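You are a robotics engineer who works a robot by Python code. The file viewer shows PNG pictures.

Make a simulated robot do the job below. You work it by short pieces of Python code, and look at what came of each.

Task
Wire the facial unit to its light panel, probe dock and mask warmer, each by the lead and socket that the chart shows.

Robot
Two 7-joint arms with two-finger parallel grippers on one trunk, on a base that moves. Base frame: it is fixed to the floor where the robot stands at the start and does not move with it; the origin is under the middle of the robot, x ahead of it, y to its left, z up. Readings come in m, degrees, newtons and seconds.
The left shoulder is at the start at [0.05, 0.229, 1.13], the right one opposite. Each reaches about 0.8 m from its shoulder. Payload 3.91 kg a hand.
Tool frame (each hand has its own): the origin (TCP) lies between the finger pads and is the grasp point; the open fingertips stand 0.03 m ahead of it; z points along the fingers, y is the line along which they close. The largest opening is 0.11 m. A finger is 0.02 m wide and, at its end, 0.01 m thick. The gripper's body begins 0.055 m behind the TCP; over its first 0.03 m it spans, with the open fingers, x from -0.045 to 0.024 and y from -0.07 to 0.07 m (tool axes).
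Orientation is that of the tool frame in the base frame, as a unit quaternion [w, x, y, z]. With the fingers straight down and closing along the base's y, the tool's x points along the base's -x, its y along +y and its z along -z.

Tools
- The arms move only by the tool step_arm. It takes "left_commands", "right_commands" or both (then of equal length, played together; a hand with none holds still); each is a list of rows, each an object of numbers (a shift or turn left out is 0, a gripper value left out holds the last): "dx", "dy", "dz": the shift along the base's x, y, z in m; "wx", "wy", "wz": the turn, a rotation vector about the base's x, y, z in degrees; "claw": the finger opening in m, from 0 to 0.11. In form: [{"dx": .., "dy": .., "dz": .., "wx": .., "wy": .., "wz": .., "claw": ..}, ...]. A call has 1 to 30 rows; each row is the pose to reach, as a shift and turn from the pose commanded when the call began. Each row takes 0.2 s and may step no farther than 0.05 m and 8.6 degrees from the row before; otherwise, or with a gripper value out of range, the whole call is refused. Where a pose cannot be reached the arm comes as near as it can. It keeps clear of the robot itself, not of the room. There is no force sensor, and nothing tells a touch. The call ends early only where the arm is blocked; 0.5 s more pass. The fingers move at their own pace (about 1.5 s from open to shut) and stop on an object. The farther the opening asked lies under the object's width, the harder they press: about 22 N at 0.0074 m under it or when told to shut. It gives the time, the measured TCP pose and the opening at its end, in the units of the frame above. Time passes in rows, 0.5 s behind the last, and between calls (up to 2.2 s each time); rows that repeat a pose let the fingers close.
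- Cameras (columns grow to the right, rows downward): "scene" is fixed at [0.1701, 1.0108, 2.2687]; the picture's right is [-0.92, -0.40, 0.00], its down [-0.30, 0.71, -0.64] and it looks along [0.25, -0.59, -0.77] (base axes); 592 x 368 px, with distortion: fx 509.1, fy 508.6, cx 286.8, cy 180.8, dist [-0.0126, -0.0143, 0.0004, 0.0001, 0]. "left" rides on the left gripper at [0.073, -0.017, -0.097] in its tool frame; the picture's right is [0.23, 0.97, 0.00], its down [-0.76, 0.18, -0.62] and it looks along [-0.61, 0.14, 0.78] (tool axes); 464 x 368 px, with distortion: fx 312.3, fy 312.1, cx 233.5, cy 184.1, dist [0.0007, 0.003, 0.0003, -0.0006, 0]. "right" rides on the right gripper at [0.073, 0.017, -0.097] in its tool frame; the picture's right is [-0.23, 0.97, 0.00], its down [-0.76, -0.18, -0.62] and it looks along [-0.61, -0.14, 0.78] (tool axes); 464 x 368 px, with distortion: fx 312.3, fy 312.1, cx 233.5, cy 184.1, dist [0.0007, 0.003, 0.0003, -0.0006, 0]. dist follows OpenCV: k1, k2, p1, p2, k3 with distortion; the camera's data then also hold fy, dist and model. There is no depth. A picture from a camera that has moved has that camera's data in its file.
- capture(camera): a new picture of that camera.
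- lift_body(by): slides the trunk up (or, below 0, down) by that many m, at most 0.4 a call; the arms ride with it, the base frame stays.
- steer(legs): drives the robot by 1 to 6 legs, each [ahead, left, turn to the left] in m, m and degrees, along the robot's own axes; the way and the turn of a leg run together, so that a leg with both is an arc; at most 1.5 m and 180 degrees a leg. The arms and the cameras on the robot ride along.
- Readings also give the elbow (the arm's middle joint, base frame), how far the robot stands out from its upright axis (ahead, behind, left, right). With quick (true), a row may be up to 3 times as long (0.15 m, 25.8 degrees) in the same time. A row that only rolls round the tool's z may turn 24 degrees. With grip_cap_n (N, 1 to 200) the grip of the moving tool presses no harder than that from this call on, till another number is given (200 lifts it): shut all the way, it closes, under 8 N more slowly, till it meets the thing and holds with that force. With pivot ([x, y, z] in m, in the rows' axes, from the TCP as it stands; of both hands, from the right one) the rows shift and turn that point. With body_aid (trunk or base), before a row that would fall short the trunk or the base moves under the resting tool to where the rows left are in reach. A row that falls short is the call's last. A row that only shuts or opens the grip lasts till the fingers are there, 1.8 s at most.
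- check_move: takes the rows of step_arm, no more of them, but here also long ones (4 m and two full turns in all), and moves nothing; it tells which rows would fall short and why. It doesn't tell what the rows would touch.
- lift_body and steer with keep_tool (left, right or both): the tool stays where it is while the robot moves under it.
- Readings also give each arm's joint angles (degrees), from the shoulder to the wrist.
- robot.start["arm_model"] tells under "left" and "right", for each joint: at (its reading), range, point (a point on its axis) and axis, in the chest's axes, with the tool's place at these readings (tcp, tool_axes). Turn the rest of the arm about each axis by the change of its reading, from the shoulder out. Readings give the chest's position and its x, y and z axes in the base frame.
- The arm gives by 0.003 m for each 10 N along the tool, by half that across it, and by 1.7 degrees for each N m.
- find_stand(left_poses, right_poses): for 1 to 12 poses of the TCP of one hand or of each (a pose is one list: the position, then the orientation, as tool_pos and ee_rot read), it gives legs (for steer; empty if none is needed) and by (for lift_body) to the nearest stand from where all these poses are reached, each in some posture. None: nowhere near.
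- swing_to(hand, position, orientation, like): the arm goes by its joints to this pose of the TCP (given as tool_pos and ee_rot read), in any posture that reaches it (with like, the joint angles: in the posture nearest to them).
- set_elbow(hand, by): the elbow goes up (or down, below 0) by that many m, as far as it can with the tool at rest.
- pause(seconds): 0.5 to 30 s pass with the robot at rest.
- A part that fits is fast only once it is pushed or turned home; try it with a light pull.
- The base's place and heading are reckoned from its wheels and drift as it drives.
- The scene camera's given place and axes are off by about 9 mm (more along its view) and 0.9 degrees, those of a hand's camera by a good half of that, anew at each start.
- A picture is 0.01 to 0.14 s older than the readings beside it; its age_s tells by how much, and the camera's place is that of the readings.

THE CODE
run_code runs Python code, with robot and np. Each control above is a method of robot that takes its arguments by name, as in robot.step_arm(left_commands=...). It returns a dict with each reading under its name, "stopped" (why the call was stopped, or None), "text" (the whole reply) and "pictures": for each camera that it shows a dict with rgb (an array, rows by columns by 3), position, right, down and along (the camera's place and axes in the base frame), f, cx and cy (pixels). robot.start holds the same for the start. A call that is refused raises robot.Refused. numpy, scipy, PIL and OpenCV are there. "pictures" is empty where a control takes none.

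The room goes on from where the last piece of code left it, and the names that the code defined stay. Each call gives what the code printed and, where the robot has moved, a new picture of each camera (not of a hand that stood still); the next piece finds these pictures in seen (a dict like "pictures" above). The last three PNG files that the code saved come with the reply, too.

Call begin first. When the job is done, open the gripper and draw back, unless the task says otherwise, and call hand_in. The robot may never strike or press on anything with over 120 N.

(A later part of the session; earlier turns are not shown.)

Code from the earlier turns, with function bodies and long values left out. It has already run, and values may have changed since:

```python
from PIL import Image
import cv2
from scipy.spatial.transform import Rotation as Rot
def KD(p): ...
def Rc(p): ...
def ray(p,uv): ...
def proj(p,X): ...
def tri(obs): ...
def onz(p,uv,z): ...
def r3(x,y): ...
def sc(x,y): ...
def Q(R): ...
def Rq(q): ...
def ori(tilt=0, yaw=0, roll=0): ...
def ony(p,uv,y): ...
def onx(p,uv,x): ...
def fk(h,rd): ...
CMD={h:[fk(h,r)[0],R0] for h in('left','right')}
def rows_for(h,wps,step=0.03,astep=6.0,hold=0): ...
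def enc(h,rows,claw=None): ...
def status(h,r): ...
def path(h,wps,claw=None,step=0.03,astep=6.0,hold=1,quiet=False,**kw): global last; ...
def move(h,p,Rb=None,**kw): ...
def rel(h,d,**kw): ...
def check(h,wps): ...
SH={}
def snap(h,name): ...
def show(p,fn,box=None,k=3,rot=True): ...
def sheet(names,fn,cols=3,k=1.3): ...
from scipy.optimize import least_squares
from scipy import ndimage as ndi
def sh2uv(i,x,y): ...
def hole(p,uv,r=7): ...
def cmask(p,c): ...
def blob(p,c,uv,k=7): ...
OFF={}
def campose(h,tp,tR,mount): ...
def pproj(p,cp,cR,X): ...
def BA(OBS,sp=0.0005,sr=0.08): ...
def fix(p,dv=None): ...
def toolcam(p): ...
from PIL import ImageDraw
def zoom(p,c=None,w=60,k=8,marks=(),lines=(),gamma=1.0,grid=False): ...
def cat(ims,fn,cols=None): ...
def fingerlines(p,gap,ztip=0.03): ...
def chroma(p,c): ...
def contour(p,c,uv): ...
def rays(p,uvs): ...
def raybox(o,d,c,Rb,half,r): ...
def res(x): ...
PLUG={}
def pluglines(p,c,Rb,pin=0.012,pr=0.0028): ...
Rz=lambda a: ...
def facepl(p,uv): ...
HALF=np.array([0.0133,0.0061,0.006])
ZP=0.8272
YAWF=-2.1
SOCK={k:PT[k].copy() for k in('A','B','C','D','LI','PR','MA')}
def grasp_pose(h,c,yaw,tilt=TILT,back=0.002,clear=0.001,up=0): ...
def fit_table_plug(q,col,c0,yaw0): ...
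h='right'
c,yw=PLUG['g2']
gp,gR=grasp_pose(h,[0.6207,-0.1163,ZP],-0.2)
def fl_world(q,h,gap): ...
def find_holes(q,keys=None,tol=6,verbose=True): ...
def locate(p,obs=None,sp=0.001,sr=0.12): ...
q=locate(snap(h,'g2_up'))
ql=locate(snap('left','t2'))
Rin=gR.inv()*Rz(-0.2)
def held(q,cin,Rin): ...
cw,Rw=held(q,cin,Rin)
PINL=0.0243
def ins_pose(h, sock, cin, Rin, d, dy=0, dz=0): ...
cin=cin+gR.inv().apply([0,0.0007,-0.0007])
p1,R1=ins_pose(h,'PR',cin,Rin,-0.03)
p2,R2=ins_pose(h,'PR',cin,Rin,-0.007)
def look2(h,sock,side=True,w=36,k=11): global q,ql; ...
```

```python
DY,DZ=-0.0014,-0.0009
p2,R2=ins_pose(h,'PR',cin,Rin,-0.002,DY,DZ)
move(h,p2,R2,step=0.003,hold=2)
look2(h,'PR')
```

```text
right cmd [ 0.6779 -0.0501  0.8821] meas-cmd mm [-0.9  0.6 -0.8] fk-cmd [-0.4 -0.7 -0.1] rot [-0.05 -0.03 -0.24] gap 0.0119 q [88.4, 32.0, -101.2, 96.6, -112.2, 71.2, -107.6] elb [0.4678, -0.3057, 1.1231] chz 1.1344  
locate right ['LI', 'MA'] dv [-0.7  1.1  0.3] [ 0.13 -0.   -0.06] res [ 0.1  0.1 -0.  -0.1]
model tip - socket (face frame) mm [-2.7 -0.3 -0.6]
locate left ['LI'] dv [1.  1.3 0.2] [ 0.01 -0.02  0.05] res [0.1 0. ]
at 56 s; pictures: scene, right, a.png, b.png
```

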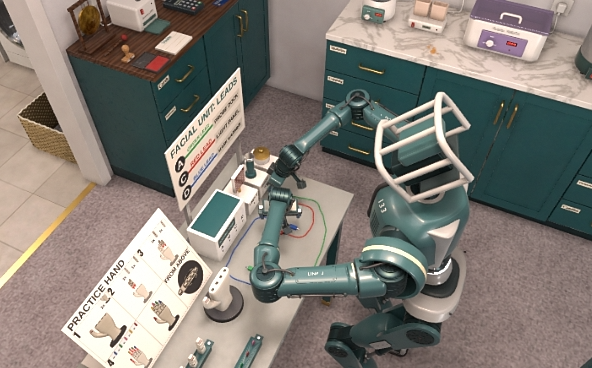

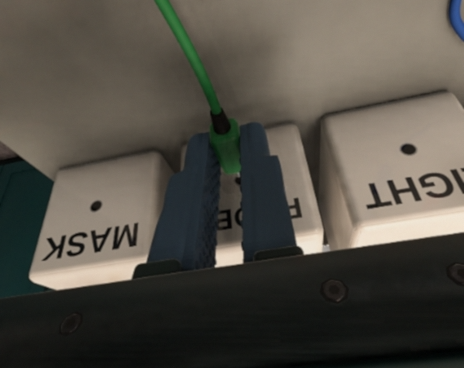

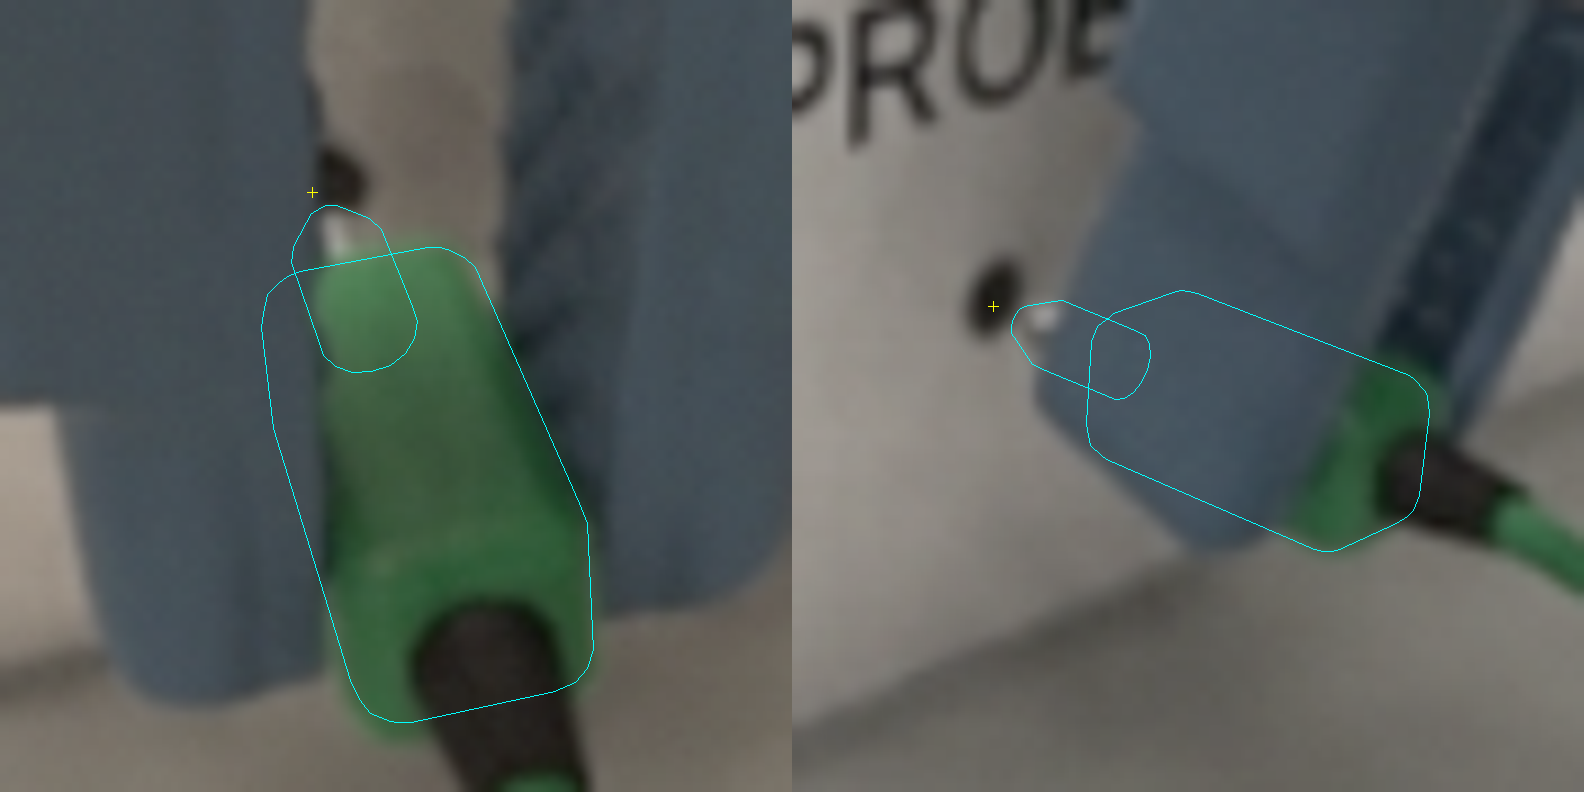

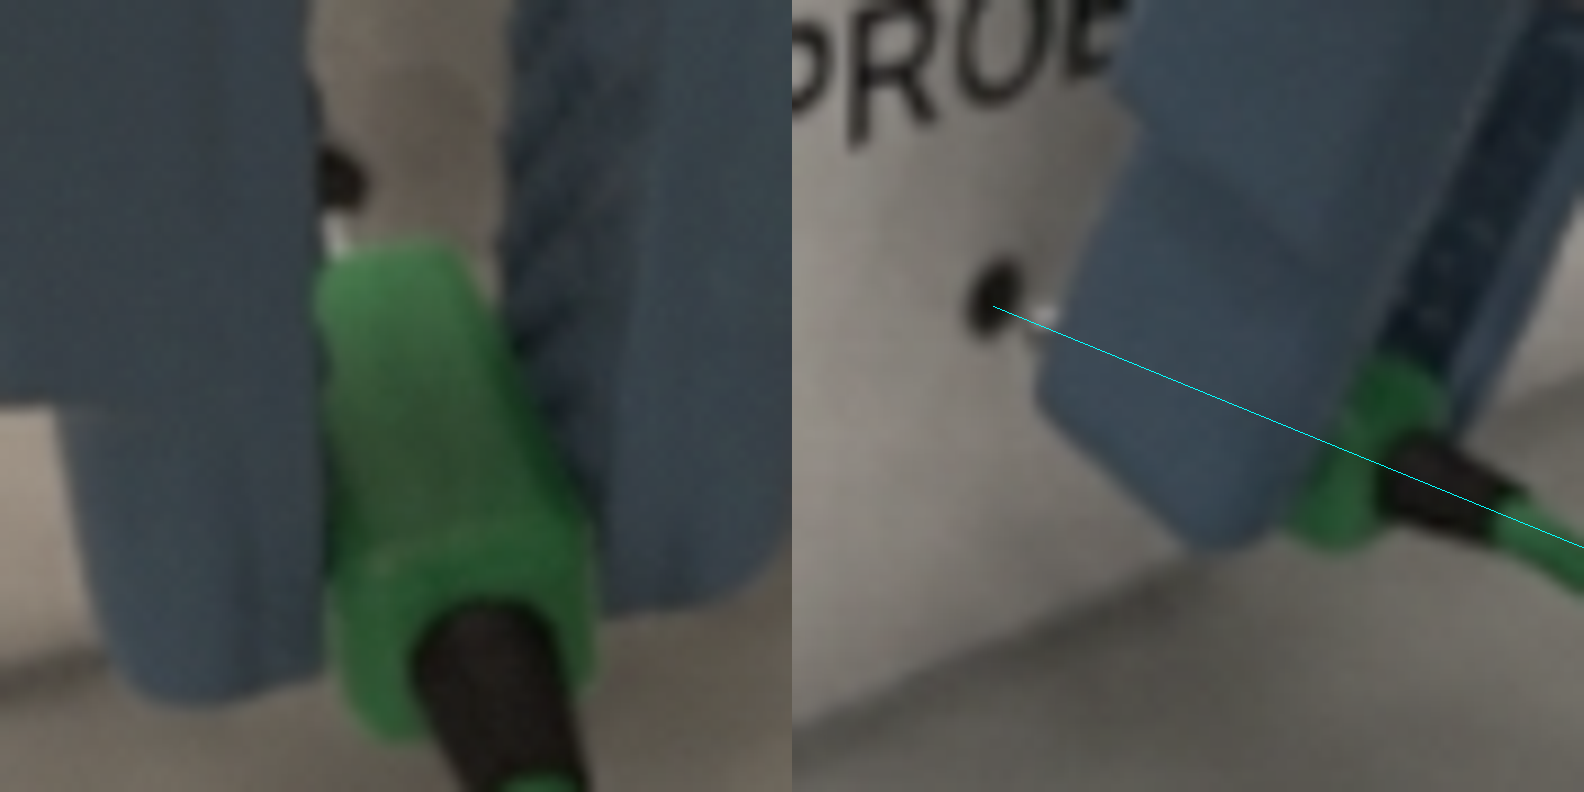

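```python
DY,DZ=-0.0015,-0.0001
path(h,[ins_pose(h,'PR',cin,Rin,-0.002,DY,DZ),ins_pose(h,'PR',cin,Rin,0.005,DY,DZ)],step=0.0015,hold=2)
look2(h,'PR')
```

```text
right cmd [ 0.6849 -0.0505  0.8829] meas-cmd mm [-1.7 -0.8  0.7] fk-cmd [-1.2 -1.   0.5] rot [0.03 0.3  0.01] gap 0.0119 q [88.4, 31.6, -100.9, 95.0, -111.5, 71.0, -109.0] elb [0.4712, -0.3047, 1.1227] chz 1.1344  
locate right ['LI', 'MA'] dv [-1.9  0.9  0.2] [ 0.1   0.01 -0.06] res [ 0.1  0.1 -0.1 -0.1]
model tip - socket (face frame) mm [ 3.1 -0.7  0.1]
locate left ['LI'] dv [0.9 1.2 0.2] [ 0.01 -0.02  0.05] res [0.1 0. ]
at 58 s; pictures: scene, right, a.png, b.png
```

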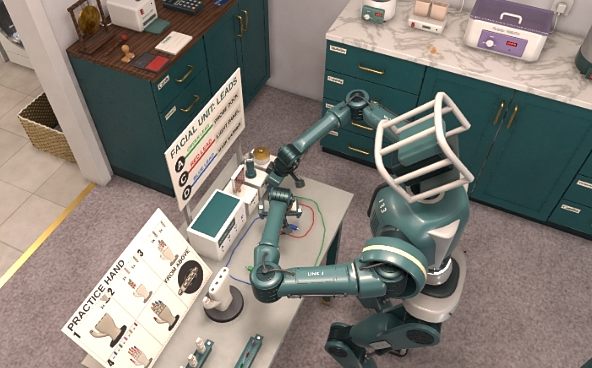

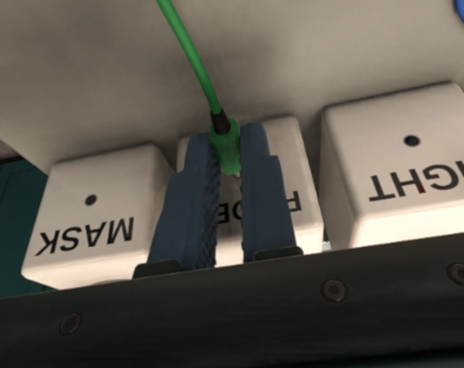

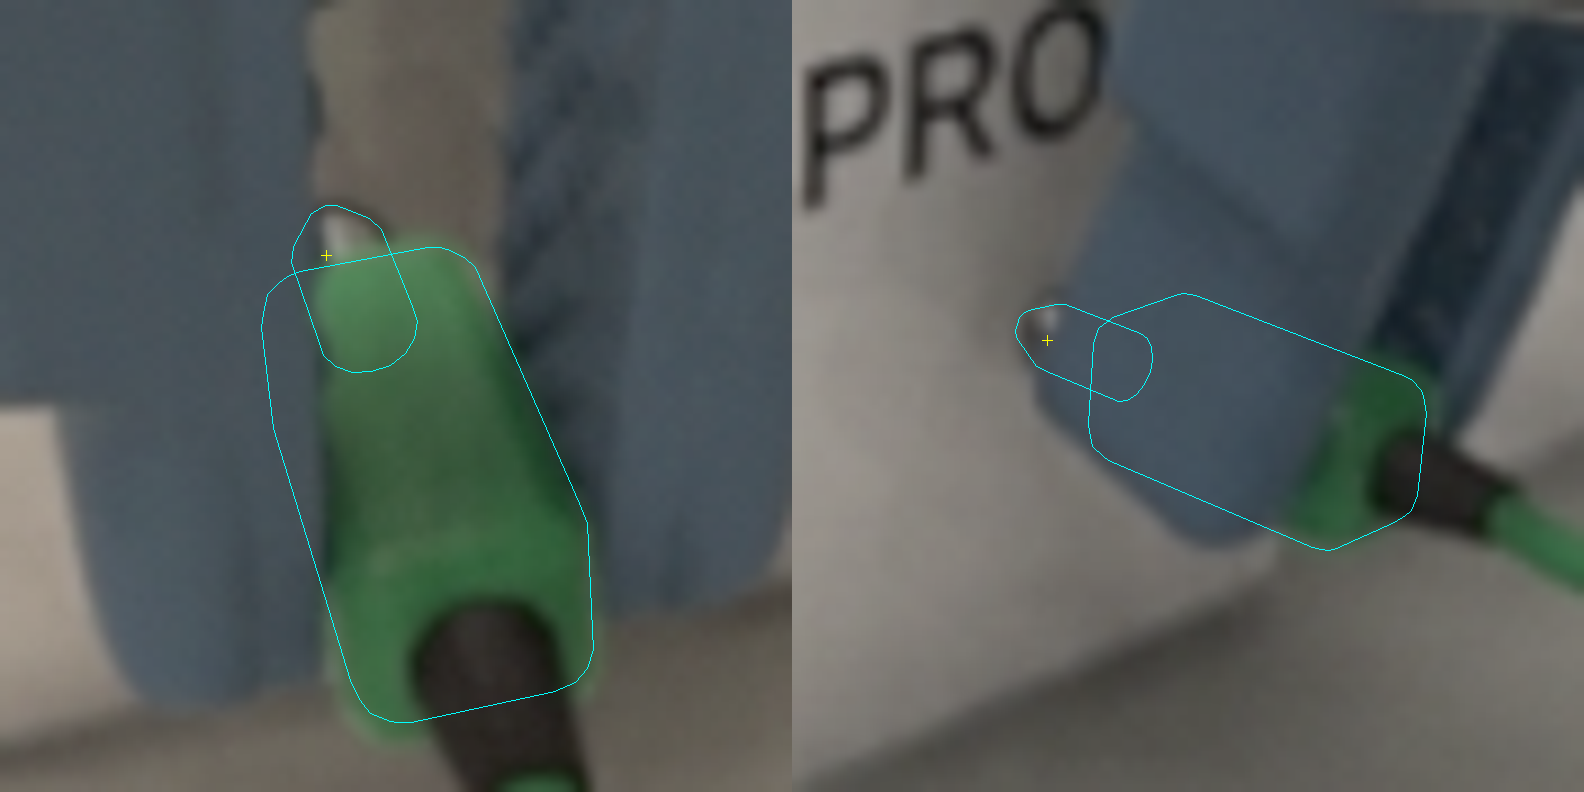

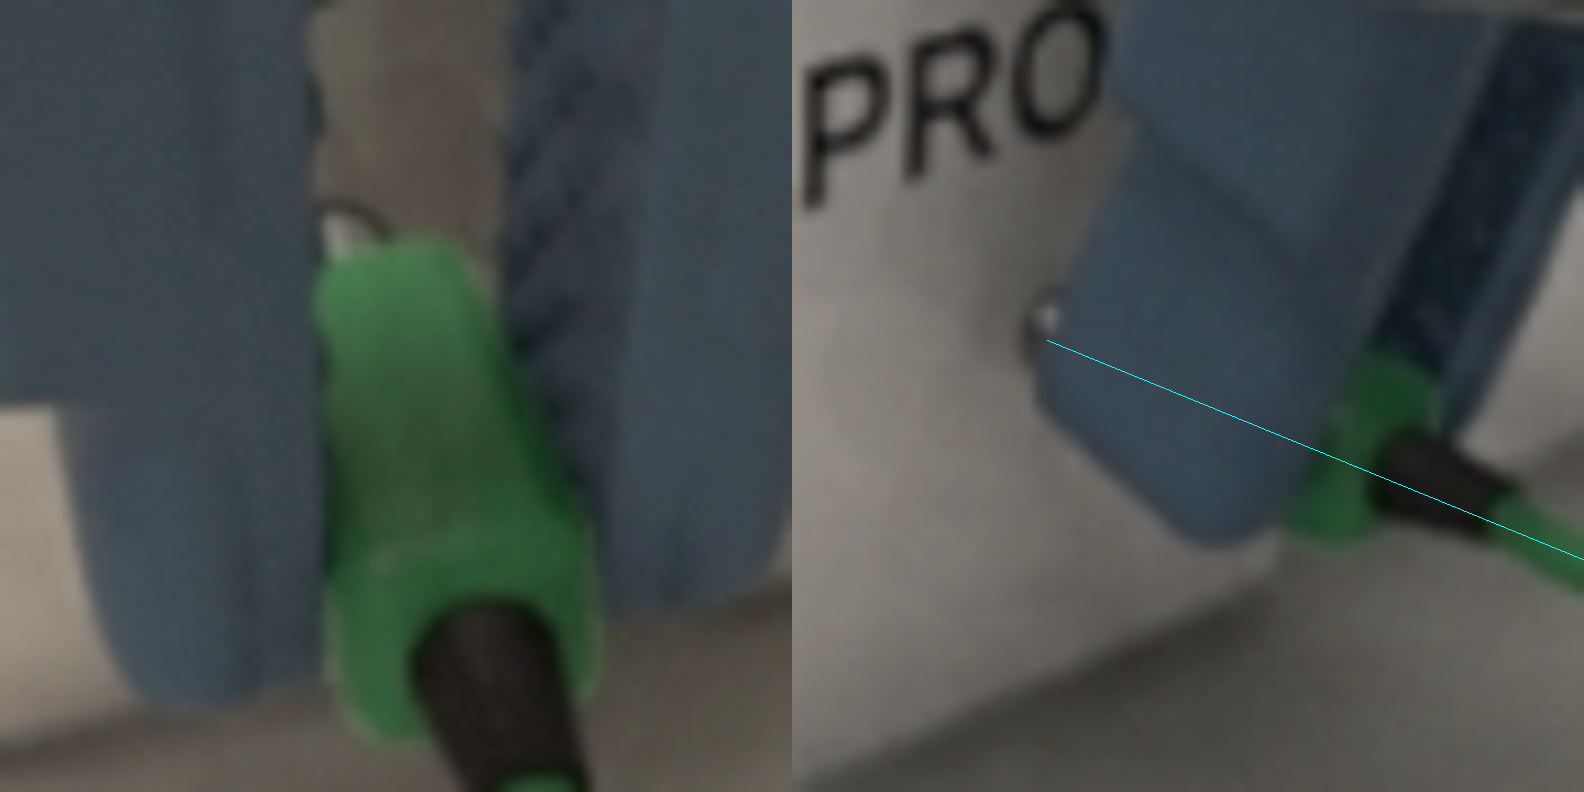

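```python
def depth(h,sock,tag=''):
    global q
    p=snap(h,'own'); q0=fix(p); obs=find_holes(q0,[k for k in SOCK if k!=sock and k not in USED],tol=12)
    q=locate(p,obs,sp=0.004,sr=0.15); cw,Rw=held(q,cin,Rin)
    e=Rz(YAWF).inv().apply(cw+Rw.apply([PINL,0,0])-SOCK[sock]); print(tag,'   ==> tip',np.round(e*1e3,1)); return e
USED=set()
def crop_own(q,w=44,k=6):
    cw,Rw=held(q,cin,Rin); return zoom(q,proj(q,cw+Rw.apply([0.008,0,0]))[0],w=w,k=k,lines=pluglines(q,cw,Rw,0.011)[:1],gamma=0.7)
ims=[]
for d in(0.008,0.011,0.014):
    move(h,*ins_pose(h,'PR',cin,Rin,d,DY,DZ),step=0.0015,hold=2); depth(h,'PR',d); ims.append(crop_own(q))
cat(ims,'a.png')
```

```text
right cmd [ 0.6879 -0.0506  0.8829] meas-cmd mm [-2.6 -1.4 -0.6] fk-cmd [-2.4 -1.2 -0.6] rot [ 0.05  0.41 -0.1 ] gap 0.0119 q [88.3, 31.2, -100.9, 94.1, -111.1, 71.1, -109.4] elb [0.472, -0.3016, 1.1244] chz 1.1344  
locate right ['LI', 'MA'] dv [-2.8  0.8  0.3] [ 0.11 -0.   -0.08] res [ 0.   0.1 -0.  -0.1]
0.008    ==> tip [ 5.1 -0.8  0.2]
right cmd [ 0.6909 -0.0507  0.8829] meas-cmd mm [-5.4 -1.5  0.6] fk-cmd [-4.4 -0.2  0. ] rot [-0.06  0.78 -0.12] gap 0.0119 q [88.3, 31.0, -100.8, 93.5, -110.6, 71.0, -110.1] elb [0.4723, -0.3009, 1.1238] chz 1.1346  
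locate right ['LI', 'MA'] dv [-4.5  1.   0.3] [ 0.08  0.   -0.05] res [ 0.  0. -0. -0.]
0.011    ==> tip [ 6.5 -0.7  0.2]
right cmd [ 0.6939 -0.0508  0.8829] meas-cmd mm [-3.4 -1.8 -0.2] fk-cmd [-4.3 -0.8  0. ] rot [ 0.16  0.53 -0.09] gap 0.0119 q [88.2, 30.9, -100.7, 92.9, -110.7, 70.8, -110.5] elb [0.4736, -0.3002, 1.1227] chz 1.1346  
locate right ['LI', 'MA'] dv [-4.5  1.1  0.3] [ 0.08  0.   -0.05] res [ 0.  0. -0. -0.]
0.014    ==> tip [ 9.5 -0.6  0.2]
at 60 s; pictures: scene, right, a.png
```

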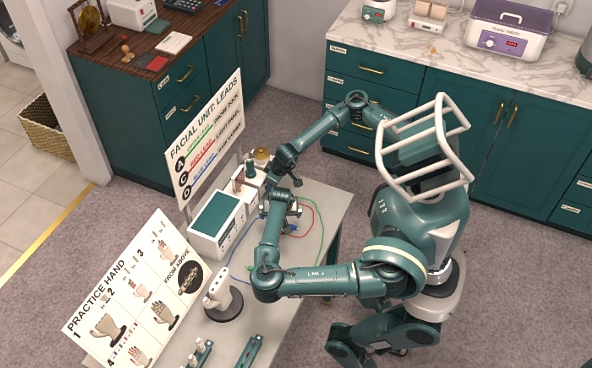

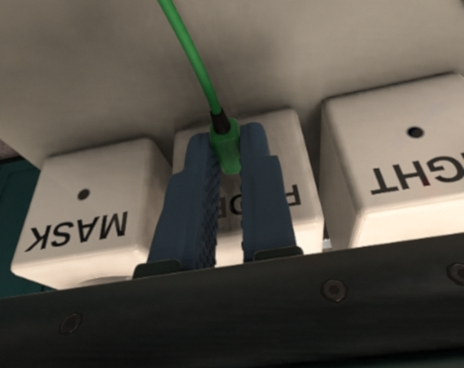

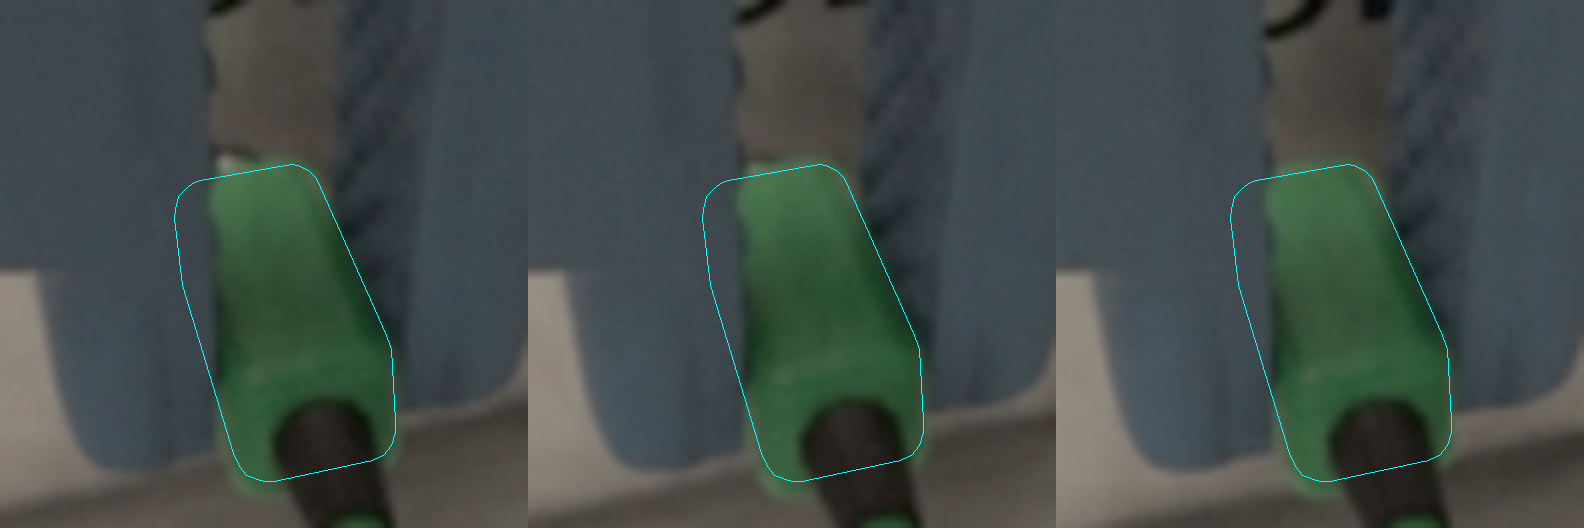

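```python
ims=[]
for d in(0.016,0.018,0.0195):
    move(h,*ins_pose(h,'PR',cin,Rin,d,DY,DZ),step=0.001,hold=2); depth(h,'PR',d); ims.append(crop_own(q))
cat(ims,'a.png')
```

```text
right cmd [ 0.6959 -0.0509  0.8829] meas-cmd mm [-3.9 -0.8  1.3] fk-cmd [-4.3 -0.9 -0. ] rot [ 0.16  0.53 -0.09] gap 0.0119 q [88.2, 30.7, -100.7, 92.3, -110.5, 70.7, -110.9] elb [0.4741, -0.3005, 1.1223] chz 1.1346  
locate right ['LI', 'MA'] dv [-4.5  1.1  0.3] [ 0.08  0.   -0.06] res [ 0.  0. -0. -0.]
0.016    ==> tip [11.4 -0.6  0.2]
right cmd [ 0.6979 -0.051   0.8829] meas-cmd mm [-5.5 -0.8  1.4] fk-cmd [-5.8 -0.3  0.4] rot [-0.04  0.77 -0.24] gap 0.0119 q [88.2, 30.5, -100.6, 91.9, -110.1, 70.8, -111.3] elb [0.4741, -0.3005, 1.1223] chz 1.1346  
locate right ['LI', 'MA'] dv [-6.3  1.1  0.3] [ 0.07  0.   -0.05] res [ 0.  0. -0. -0.]
0.018    ==> tip [11.7 -0.6  0.2]
right cmd [ 0.6994 -0.051   0.8829] meas-cmd mm [-7.  -0.4 -0.1] fk-cmd [-6.6 -0.3  0. ] rot [-0.04  0.89 -0.24] gap 0.0119 q [88.2, 30.4, -100.6, 91.7, -110.0, 70.9, -111.3] elb [0.4717, -0.3004, 1.1244] chz 1.1343  
locate right ['MA'] dv [-3.8 -2.  -2.7] [ 0.    0.   -0.01] res [-0. -0.]
0.0195    ==> tip [15.8 -3.6 -2.8]
at 63 s; pictures: scene, a.png
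```

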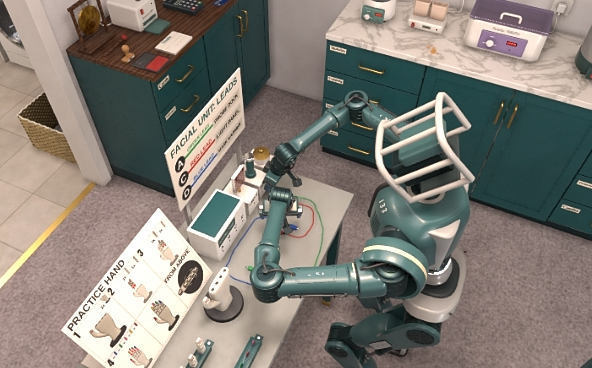

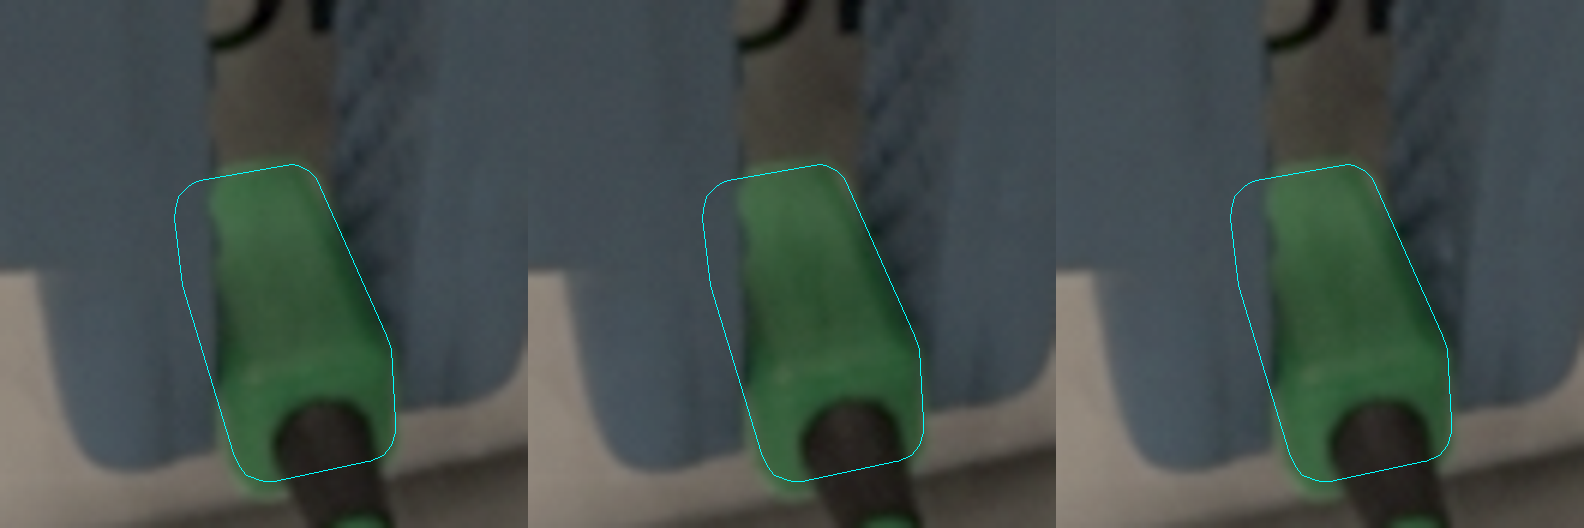

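```python
def find_holes(q,keys=None,tol=6,verbose=True):
    out={}
    g=q['rgb'].astype(float).mean(2); yy,xx=np.mgrid[:368,:464]
    for k in (keys or [k for k in SOCK if k not in USED]):
        X=SOCK[k]; z=(X-q['position'])@q['along']
        if z<0.03: continue
        uv0=proj(q,X)[0]; r=312*0.0035/z+2.5
        if not(r+3<uv0[0]<460-r and r+3<uv0[1]<364-r): continue
        # dark-blob search
        dog=ndi.gaussian_filter(g,r*0.9)-ndi.gaussian_filter(g,r*0.35); dd=np.hypot(xx-uv0[0],yy-uv0[1]); dog[dd>tol]=-1e9
        j=np.unravel_index(dog.argmax(),g.shape)
        try: uv,a=hole(q,(j[1],j[0]),r)
        except Exception: continue
        if not np.all(np.isfinite(uv)): continue
        d=np.hypot(xx-uv[0],yy-uv[1]); ring=g[(d>r)&(d<r+1.5)]; cen=g[d<1.6].mean()
        if np.linalg.norm(uv-uv0)<tol and ring.min()>0.7*np.median(ring) and cen<0.6*np.median(ring) and np.median(ring)>50: out[k]=uv
    return out
ims=[]
for d in(0.0117,0.0097,0.018,0.012):
    move(h,*ins_pose(h,'PR',cin,Rin,d,DY,DZ),step=0.0015,hold=2); depth(h,'PR',d); ims.append(crop_own(q,k=5))
cat(ims,'a.png')
move(h,CMD[h][0],claw=0.03,hold=3)
rel(h,[-0.015,0,0.04],step=0.01)
rel(h,[-0.03,-0.03,0.02])
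USED.add('PR')
ql=locate(snap('left','side')); cw=SOCK['PR']+Rz(YAWF).apply([-HALF[0],0,0])
cat([zoom(ql,proj(ql,cw)[0],w=36,k=11,gamma=0.8),zoom(ql,proj(ql,cw)[0],w=36,k=11,lines=pluglines(ql,cw,Rz(YAWF))[:1],gamma=0.8)],'b.png')
```

```text
right cmd [ 0.6916 -0.0507  0.8829] meas-cmd mm [ 0.4 -0.7 -0.5] fk-cmd [ 1.2 -1.7  0.6] rot [ 0.13 -0.04  0.03] gap 0.0119 q [88.2, 30.9, -100.7, 93.0, -111.3, 70.5, -110.2] elb [0.4762, -0.2997, 1.1239] chz 1.1351  
locate right ['LI', 'MA'] dv [0.2 1.2 0.2] [ 0.11 -0.   -0.08] res [ 0.   0.1 -0.  -0.1]
0.0117    ==> tip [11.8 -0.2  0.1]
right cmd [ 0.6896 -0.0507  0.8829] meas-cmd mm [ 2.3 -0.7 -0.6] fk-cmd [ 3.  -1.3  0.7] rot [ 0.06 -0.17 -0.22] gap 0.0119 q [88.2, 30.9, -100.7, 93.2, -111.6, 70.5, -109.8] elb [0.4762, -0.2997, 1.1239] chz 1.1351  
locate right ['LI', 'MA'] dv [2.1 1.1 0.2] [ 0.14 -0.01 -0.1 ] res [ 0.   0.1 -0.  -0.1]
0.0097    ==> tip [11.8 -0.3  0.1]
right cmd [ 0.6979 -0.051   0.8829] meas-cmd mm [-5.6 -0.4 -0.2] fk-cmd [-6.1 -1.   0.6] rot [ 0.05  0.66 -0.1 ] gap 0.0119 q [88.1, 30.6, -100.5, 92.0, -110.4, 70.7, -111.1] elb [0.4744, -0.3007, 1.1213] chz 1.1348  
locate right ['LI', 'MA'] dv [-6.1  1.5  0.3] [ 0.1   0.   -0.07] res [ 0.   0.  -0.  -0.1]
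0.018    ==> tip [11.8 -0.3  0.2]
right cmd [ 0.6919 -0.0508  0.8829] meas-cmd mm [ 0.  -0.7 -0.6] fk-cmd [ 0.7 -0.7 -0. ] rot [ 0.15 -0.28 -0.08] gap 0.0119 q [88.1, 31.0, -100.7, 93.1, -111.5, 70.4, -110.1] elb [0.4735, -0.3041, 1.1229] chz 1.135  
locate right ['LI', 'MA'] dv [-0.1  1.2  0.2] [ 0.14 -0.   -0.1 ] res [ 0.   0.1 -0.  -0.1]
0.012    ==> tip [11.8 -0.3  0.1]
right cmd [ 0.6919 -0.0508  0.8829] meas-cmd mm [-1.  -1.2 -0.8] fk-cmd [-1.  -1.2 -0.4] rot [ 0.15 -0.28 -0.08] gap 0.0303 q [88.1, 31.2, -100.8, 93.6, -111.8, 70.4, -109.8] elb [0.4672, -0.3007, 1.1223] chz 1.135  
right cmd [ 0.6769 -0.0508  0.9229] meas-cmd mm [-0.6 -2.4  0.5] fk-cmd [ 0.5 -1.9  1.2] rot [ 0.15 -0.28 -0.08] gap 0.0303 q [92.1, 33.3, -98.6, 98.5, -108.6, 74.9, -109.0] elb [0.4679, -0.3101, 1.1396] chz 1.135  
right cmd [ 0.6469 -0.0808  0.9429] meas-cmd mm [ 0.2 -1.4 -0.8] fk-cmd [ 0.4 -1.2 -1.4] rot [ 0.15 -0.04 -0.08] gap 0.0303 q [94.9, 40.7, -99.1, 107.5, -107.3, 76.4, -108.0] elb [0.444, -0.3462, 1.1525] chz 1.1366  
locate left ['LI', 'MA'] dv [ 1.5  1.  -0.4] [ 0.2  -0.01  0.01] res [ 0.1  0.2  0.  -0.3]
at 72 s; pictures: scene, right, a.png, b.png
```

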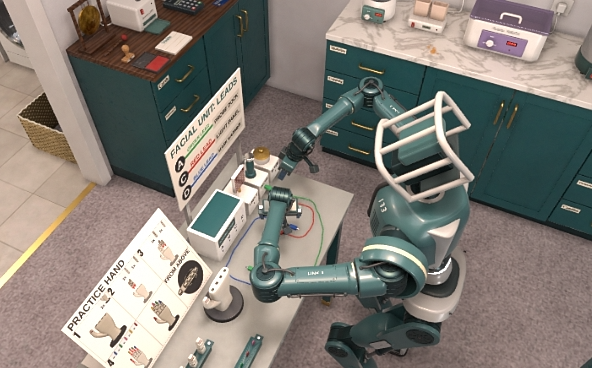

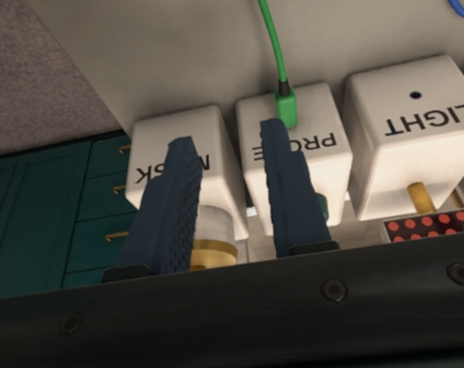

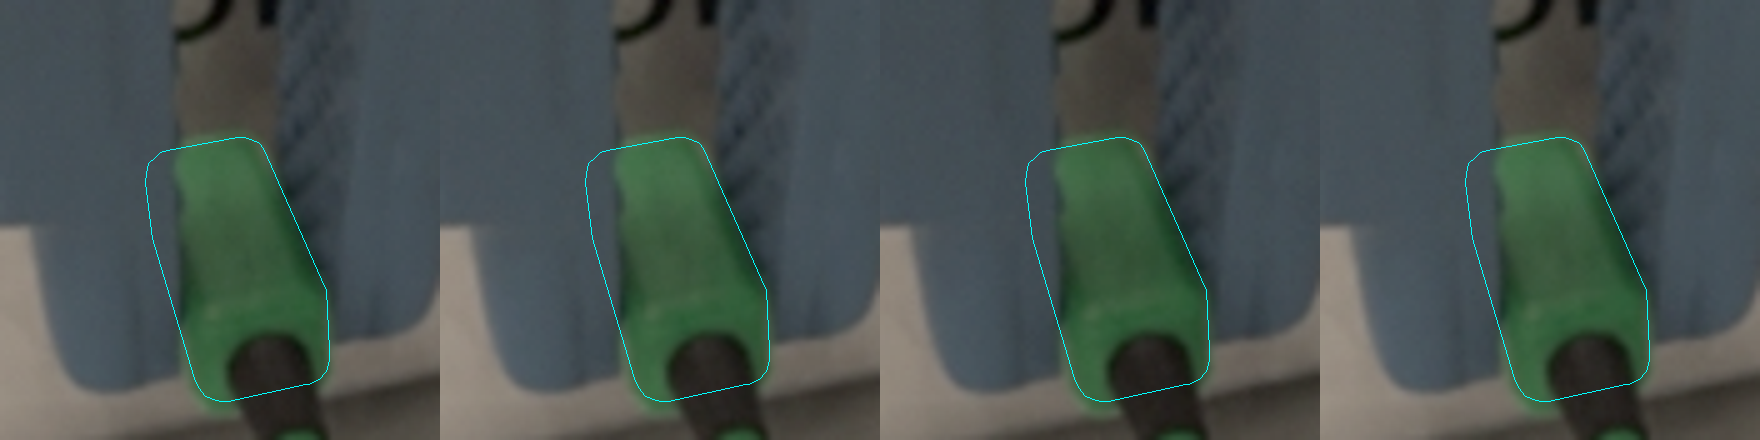

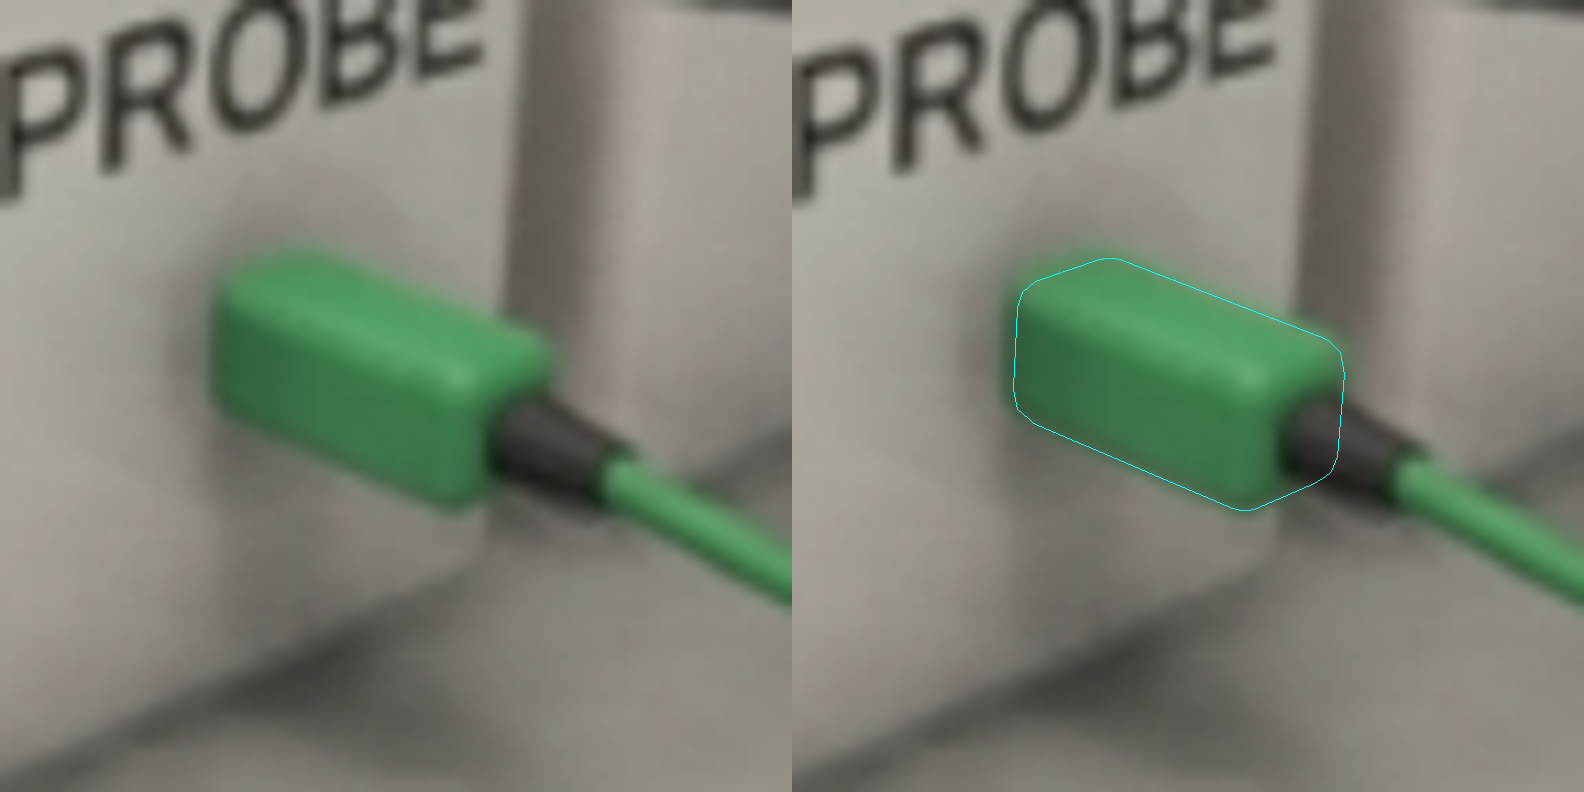

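```python
path('left',[([0.56,0.13,0.98],ori(15,-40)),([0.50,0.22,1.06],ori(-8,0))],claw=0.11,hold=2)
path('right',[([0.58,-0.10,1.0],ori(10,0)),([0.50,-0.06,1.06],ori(-8,0))],claw=0.11,hold=3)
def top(q,z=0.823,xr=(0.40,0.76),yr=(-0.22,0.42),s=1500):
    H=int((xr[1]-xr[0])*s);W=int((yr[1]-yr[0])*s)
    X,Y=np.meshgrid(xr[1]-np.arange(H)/s,yr[1]-np.arange(W)/s,indexing='ij')
    Pn=np.c_[X.ravel(),Y.ravel(),np.full(X.size,z)]
    uv=pproj(q,np.array(q['position']),Rot.from_matrix(Rc(q)),Pn).astype(np.float32)
    uv[(Pn-q['position'])@q['along']<0.02]=-100
    im=Image.fromarray(cv2.remap(q['rgb'],uv[:,0].reshape(H,W),uv[:,1].reshape(H,W),cv2.INTER_CUBIC)); d=ImageDraw.Draw(im)
    for x in np.arange(np.ceil(xr[0]*20)/20,xr[1],0.05):
        for y in np.arange(np.ceil(yr[0]*20)/20,yr[1],0.05):
            u,v=(yr[1]-y)*s,(xr[1]-x)*s; d.line([u-3,v,u+3,v],fill=(255,255,0)); d.line([u,v-3,u,v+3],fill=(255,255,0))
        d.text((2,(xr[1]-x)*s-5),'%.2f'%x,fill=(255,255,0))
    for y in np.arange(np.ceil(yr[0]*20)/20,yr[1],0.05): d.text(((yr[1]-y)*s-12,2),'%.2f'%y,fill=(255,255,0))
    return im
qL=locate(snap('left','tl')); qR=locate(snap('right','tr'))
cat([top(qL),top(qR)],'a.png',1)
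PLUG['b1']=fit_table_plug(qL,'b',[0.574,0.317,ZP],178)
PLUG['b2']=fit_table_plug(qR,'b',*PLUG['b2'])
```

```text
left cmd [0.5  0.22 1.06] meas-cmd mm [-1.3 -1.2  0.2] fk-cmd [-1.  -0.4 -0.1] rot [-0.11 -0.32  0.01] gap 0.1099 q [103.0, 43.6, -83.2, 116.6, -66.7, 101.4, -103.5] elb [0.4284, 0.4977, 1.1909] chz 1.1366  
right cmd [ 0.5  -0.06  1.06] meas-cmd mm [-0.9 -0.7 -0.3] fk-cmd [-1.3  0.1  0.5] rot [0.12 0.15 0.11] gap 0.1097 q [107.1, 40.7, -88.0, 115.4, -64.6, 97.9, -103.2] elb [0.4321, -0.3424, 1.2097] chz 1.1367  
locate left ['C', 'D'] dv [ 0.2 -1.3  0.5] [-0.08 -0.04 -0.06] res [-0.1 -0.  -0.   0. ]
locate right ['LI', 'MA'] dv [-1.   1.2 -0.2] [0.03 0.06 0.1 ] res [ 0.1 -0.1 -0.   0. ]
plug fit [0.5715 0.3154] 177.9 med 0.38 54
Traceback (most recent call last):
  File "code27", line 20, in <module>
    PLUG['b2']=fit_table_plug(qR,'b',*PLUG['b2'])
               ~~~~~~~~~~~~~~^^^^^^^^^^^^^^^^^^^^
  File "code17", line 8, in fit_table_plug
    ct=contour(q,col,proj(q,c0)[0]); o,d=rays(q,ct)
                                         ~~~~^^^^^^
  File "code14", line 23, in rays
    K,D=KD(p); n=cv2.undistortPoints(np.array(uvs,float).reshape(-1,1,2),K,D)[:,0]
                                     ~~~~~~~~~~~~~~~~~~~~~~~~~~~^^^^^^^^
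ValueError: cannot reshape array of size 1 into shape (1,2)
at 78 s; pictures: scene, right, left, a.png
```

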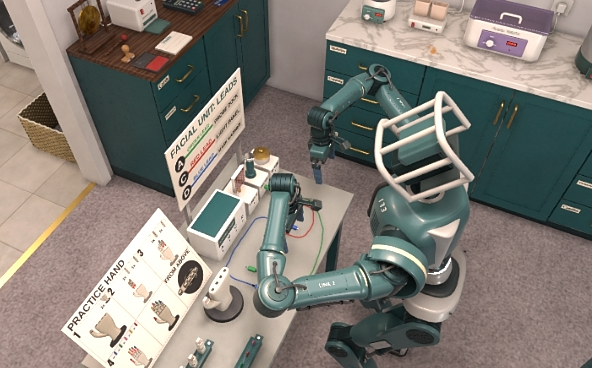

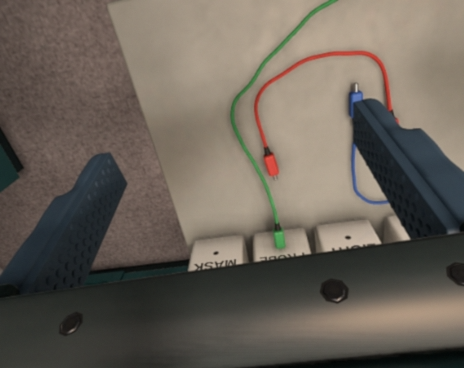

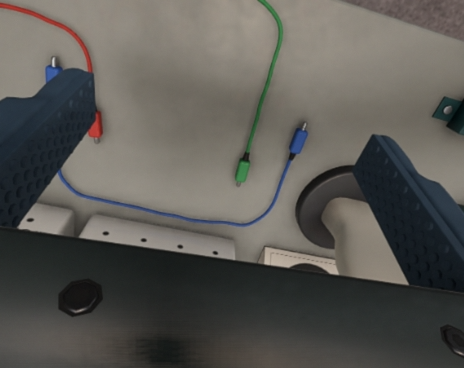

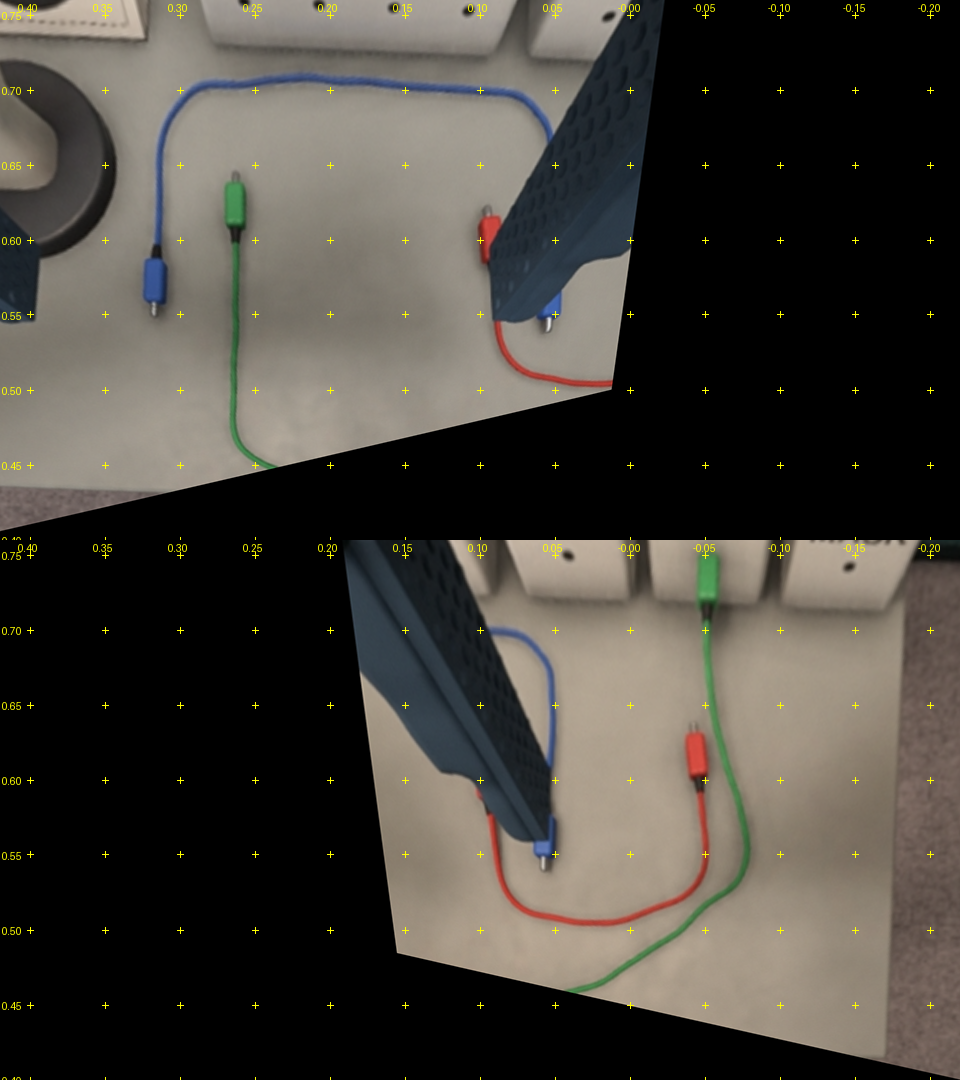

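```python
def oriw(lean,yaw):
    # yaw about the tool, wrist leaning toward the robot by 'lean' degrees whatever the yaw
    return Rot.from_euler('y',-lean,degrees=True)*ori(0,yaw)
b1=np.array([0.5725,0.316,ZP]); b2=PLUG['b2'][0]
gL,RL=grasp_pose('left',b1,178,tilt=-25,back=0.0); gR_,RR_=grasp_pose('right',b2,-182,tilt=-10,back=0.0)
wL=[([0.50,0.28,1.03],oriw(10,60)),([0.50,0.28,1.03],oriw(15,120)),([0.51,0.29,1.03],RL),(gL+[0,0,0.05],RL),(gL,RL)]
wR=[([0.50,-0.06,1.03],oriw(5,-60)),([0.50,-0.06,1.03],oriw(8,-120)),([0.51,-0.03,1.03],RR_),(gR_+[0,0,0.05],RR_),(gR_,RR_)]
print(gL,gR_)
check('left',wL); check('right',wR)
```

```text
[0.5606 0.3177 0.8532] [0.556  0.058  0.8533]
every row is in reach
right hand would fall short: row 3, 4, 5 (row 3: joint 6, 7 at its end (1 is at the shoulder); short by 0.01 m and 98.0 degrees; another posture of the arm reaches the last pose; with body_aid the robot looks for a place from which the rows are in reach)
at 78 s; pictures: scene
```

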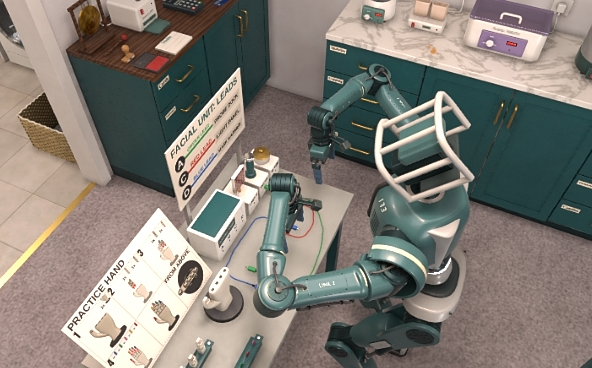

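```python
path('left',wL[:2],claw=0.04,astep=8,hold=0); path('left',wL[2:3],astep=8)
path('right',wR[:2],claw=0.04,astep=8,hold=0)
check('right',wR[2:])
path('right',wR[2:3],astep=8)
```

```text
left cmd [0.5  0.28 1.03] meas-cmd mm [-0.9 -0.9 -0.6] fk-cmd [-1.5 -1.2  0.7] rot [ 0.03 -0.04  0.36] gap 0.0407 q [106.5, 61.4, -89.6, 136.3, -88.3, 90.8, 15.2] elb [0.3528, 0.5643, 1.1846] chz 1.1377  
left cmd [0.51 0.29 1.03] meas-cmd mm [-2.5 -1.3 -0.5] fk-cmd [-1.4 -0.7 -0.7] rot [-0.07  0.16  0.22] gap 0.0407 q [105.8, 66.3, -89.6, 141.1, -98.3, 87.1, 73.4] elb [0.3338, 0.5766, 1.1766] chz 1.1344  
right cmd [ 0.5  -0.06  1.03] meas-cmd mm [-0.8 -1.8 -0.1] fk-cmd [-0.5 -0.3 -0.7] rot [-0.14 -0.02  0.01] gap 0.0403 q [115.8, 43.0, -99.7, 127.8, -78.1, 84.2, 23.0] elb [0.4124, -0.3571, 1.236] chz 1.1344  
every row is in reach
right cmd [ 0.51 -0.03  1.03] meas-cmd mm [ 1.1 -2.4 -0.6] fk-cmd [ 0.4 -1.9  1.5] rot [ 0.2   0.01 -0.28] gap 0.0403 q [119.4, 35.9, -103.5, 124.7, -78.1, 79.9, 88.2] elb [0.4294, -0.3218, 1.2577] chz 1.1354
at 89 s; pictures: scene, right, left
```

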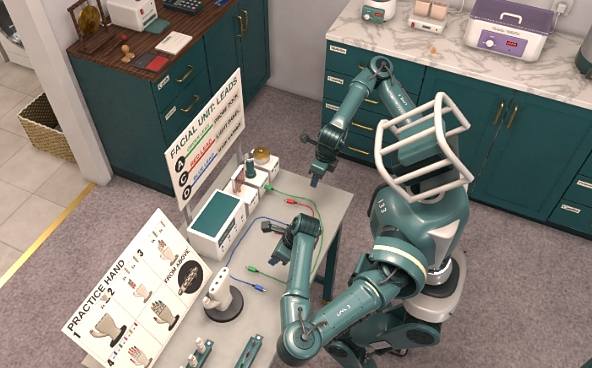

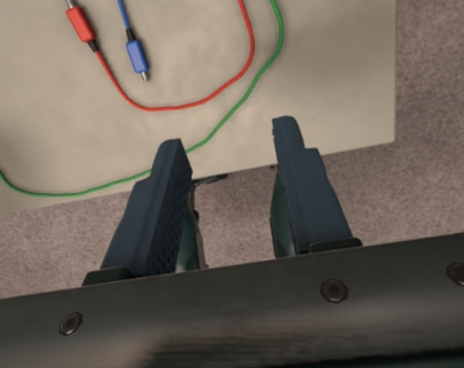

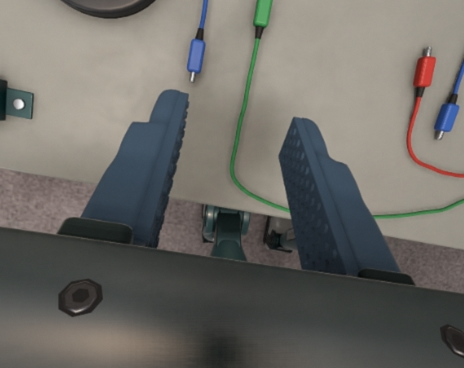

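```python
path('left',[(gL+[-0.02,0,0.07],RL),(gL+[-0.005,0,0.03],RL)],step=0.02,hold=2)
path('right',[(gR_+[0,0,0.07],RR_),(gR_+[0,0,0.03],RR_)],step=0.02,hold=2)
qL=fix(snap('left','tl')); qR=fix(snap('right','tr'))
b1,yb1=fit_table_plug(qL,'b',b1,178); b2,yb2=fit_table_plug(qR,'b',b2,178)
cat([zoom(qL,proj(qL,b1)[0],w=70,k=5,lines=pluglines(qL,b1,Rz(yb1),0.011)),zoom(qR,proj(qR,b2)[0],w=70,k=5,lines=pluglines(qR,b2,Rz(yb2),0.011))],'a.png')
zoom(snap('scene','s'),(270,250),w=90,k=6,rot=False) if False else Image.fromarray(snap('scene','s')['rgb']).crop((180,150,360,330)).resize((1080,1080),Image.BICUBIC).save('b.png')
```

```text
left cmd [0.5556 0.3177 0.8832] meas-cmd mm [-1.   0.1 -0.7] fk-cmd [-1.2 -1.1  0. ] rot [0.18 0.15 0.16] gap 0.0407 q [88.3, 66.9, -105.7, 131.2, -126.2, 67.9, 71.1] elb [0.3356, 0.5797, 1.1269] chz 1.1337  
right cmd [0.556  0.058  0.8833] meas-cmd mm [-0.5 -1.2 -1.5] fk-cmd [-0.9 -0.2 -0.6] rot [ 0.06 -0.1  -0.06] gap 0.0403 q [101.2, 14.7, -114.1, 107.1, -96.2, 67.2, 95.5] elb [0.4979, -0.2185, 1.1833] chz 1.1356  
plug fit [0.5683 0.3149] 177.9 med 0.06 143
plug fit [0.5581 0.0555] 178.2 med 0.11 125
at 94 s; pictures: scene, right, left, a.png, b.png
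```

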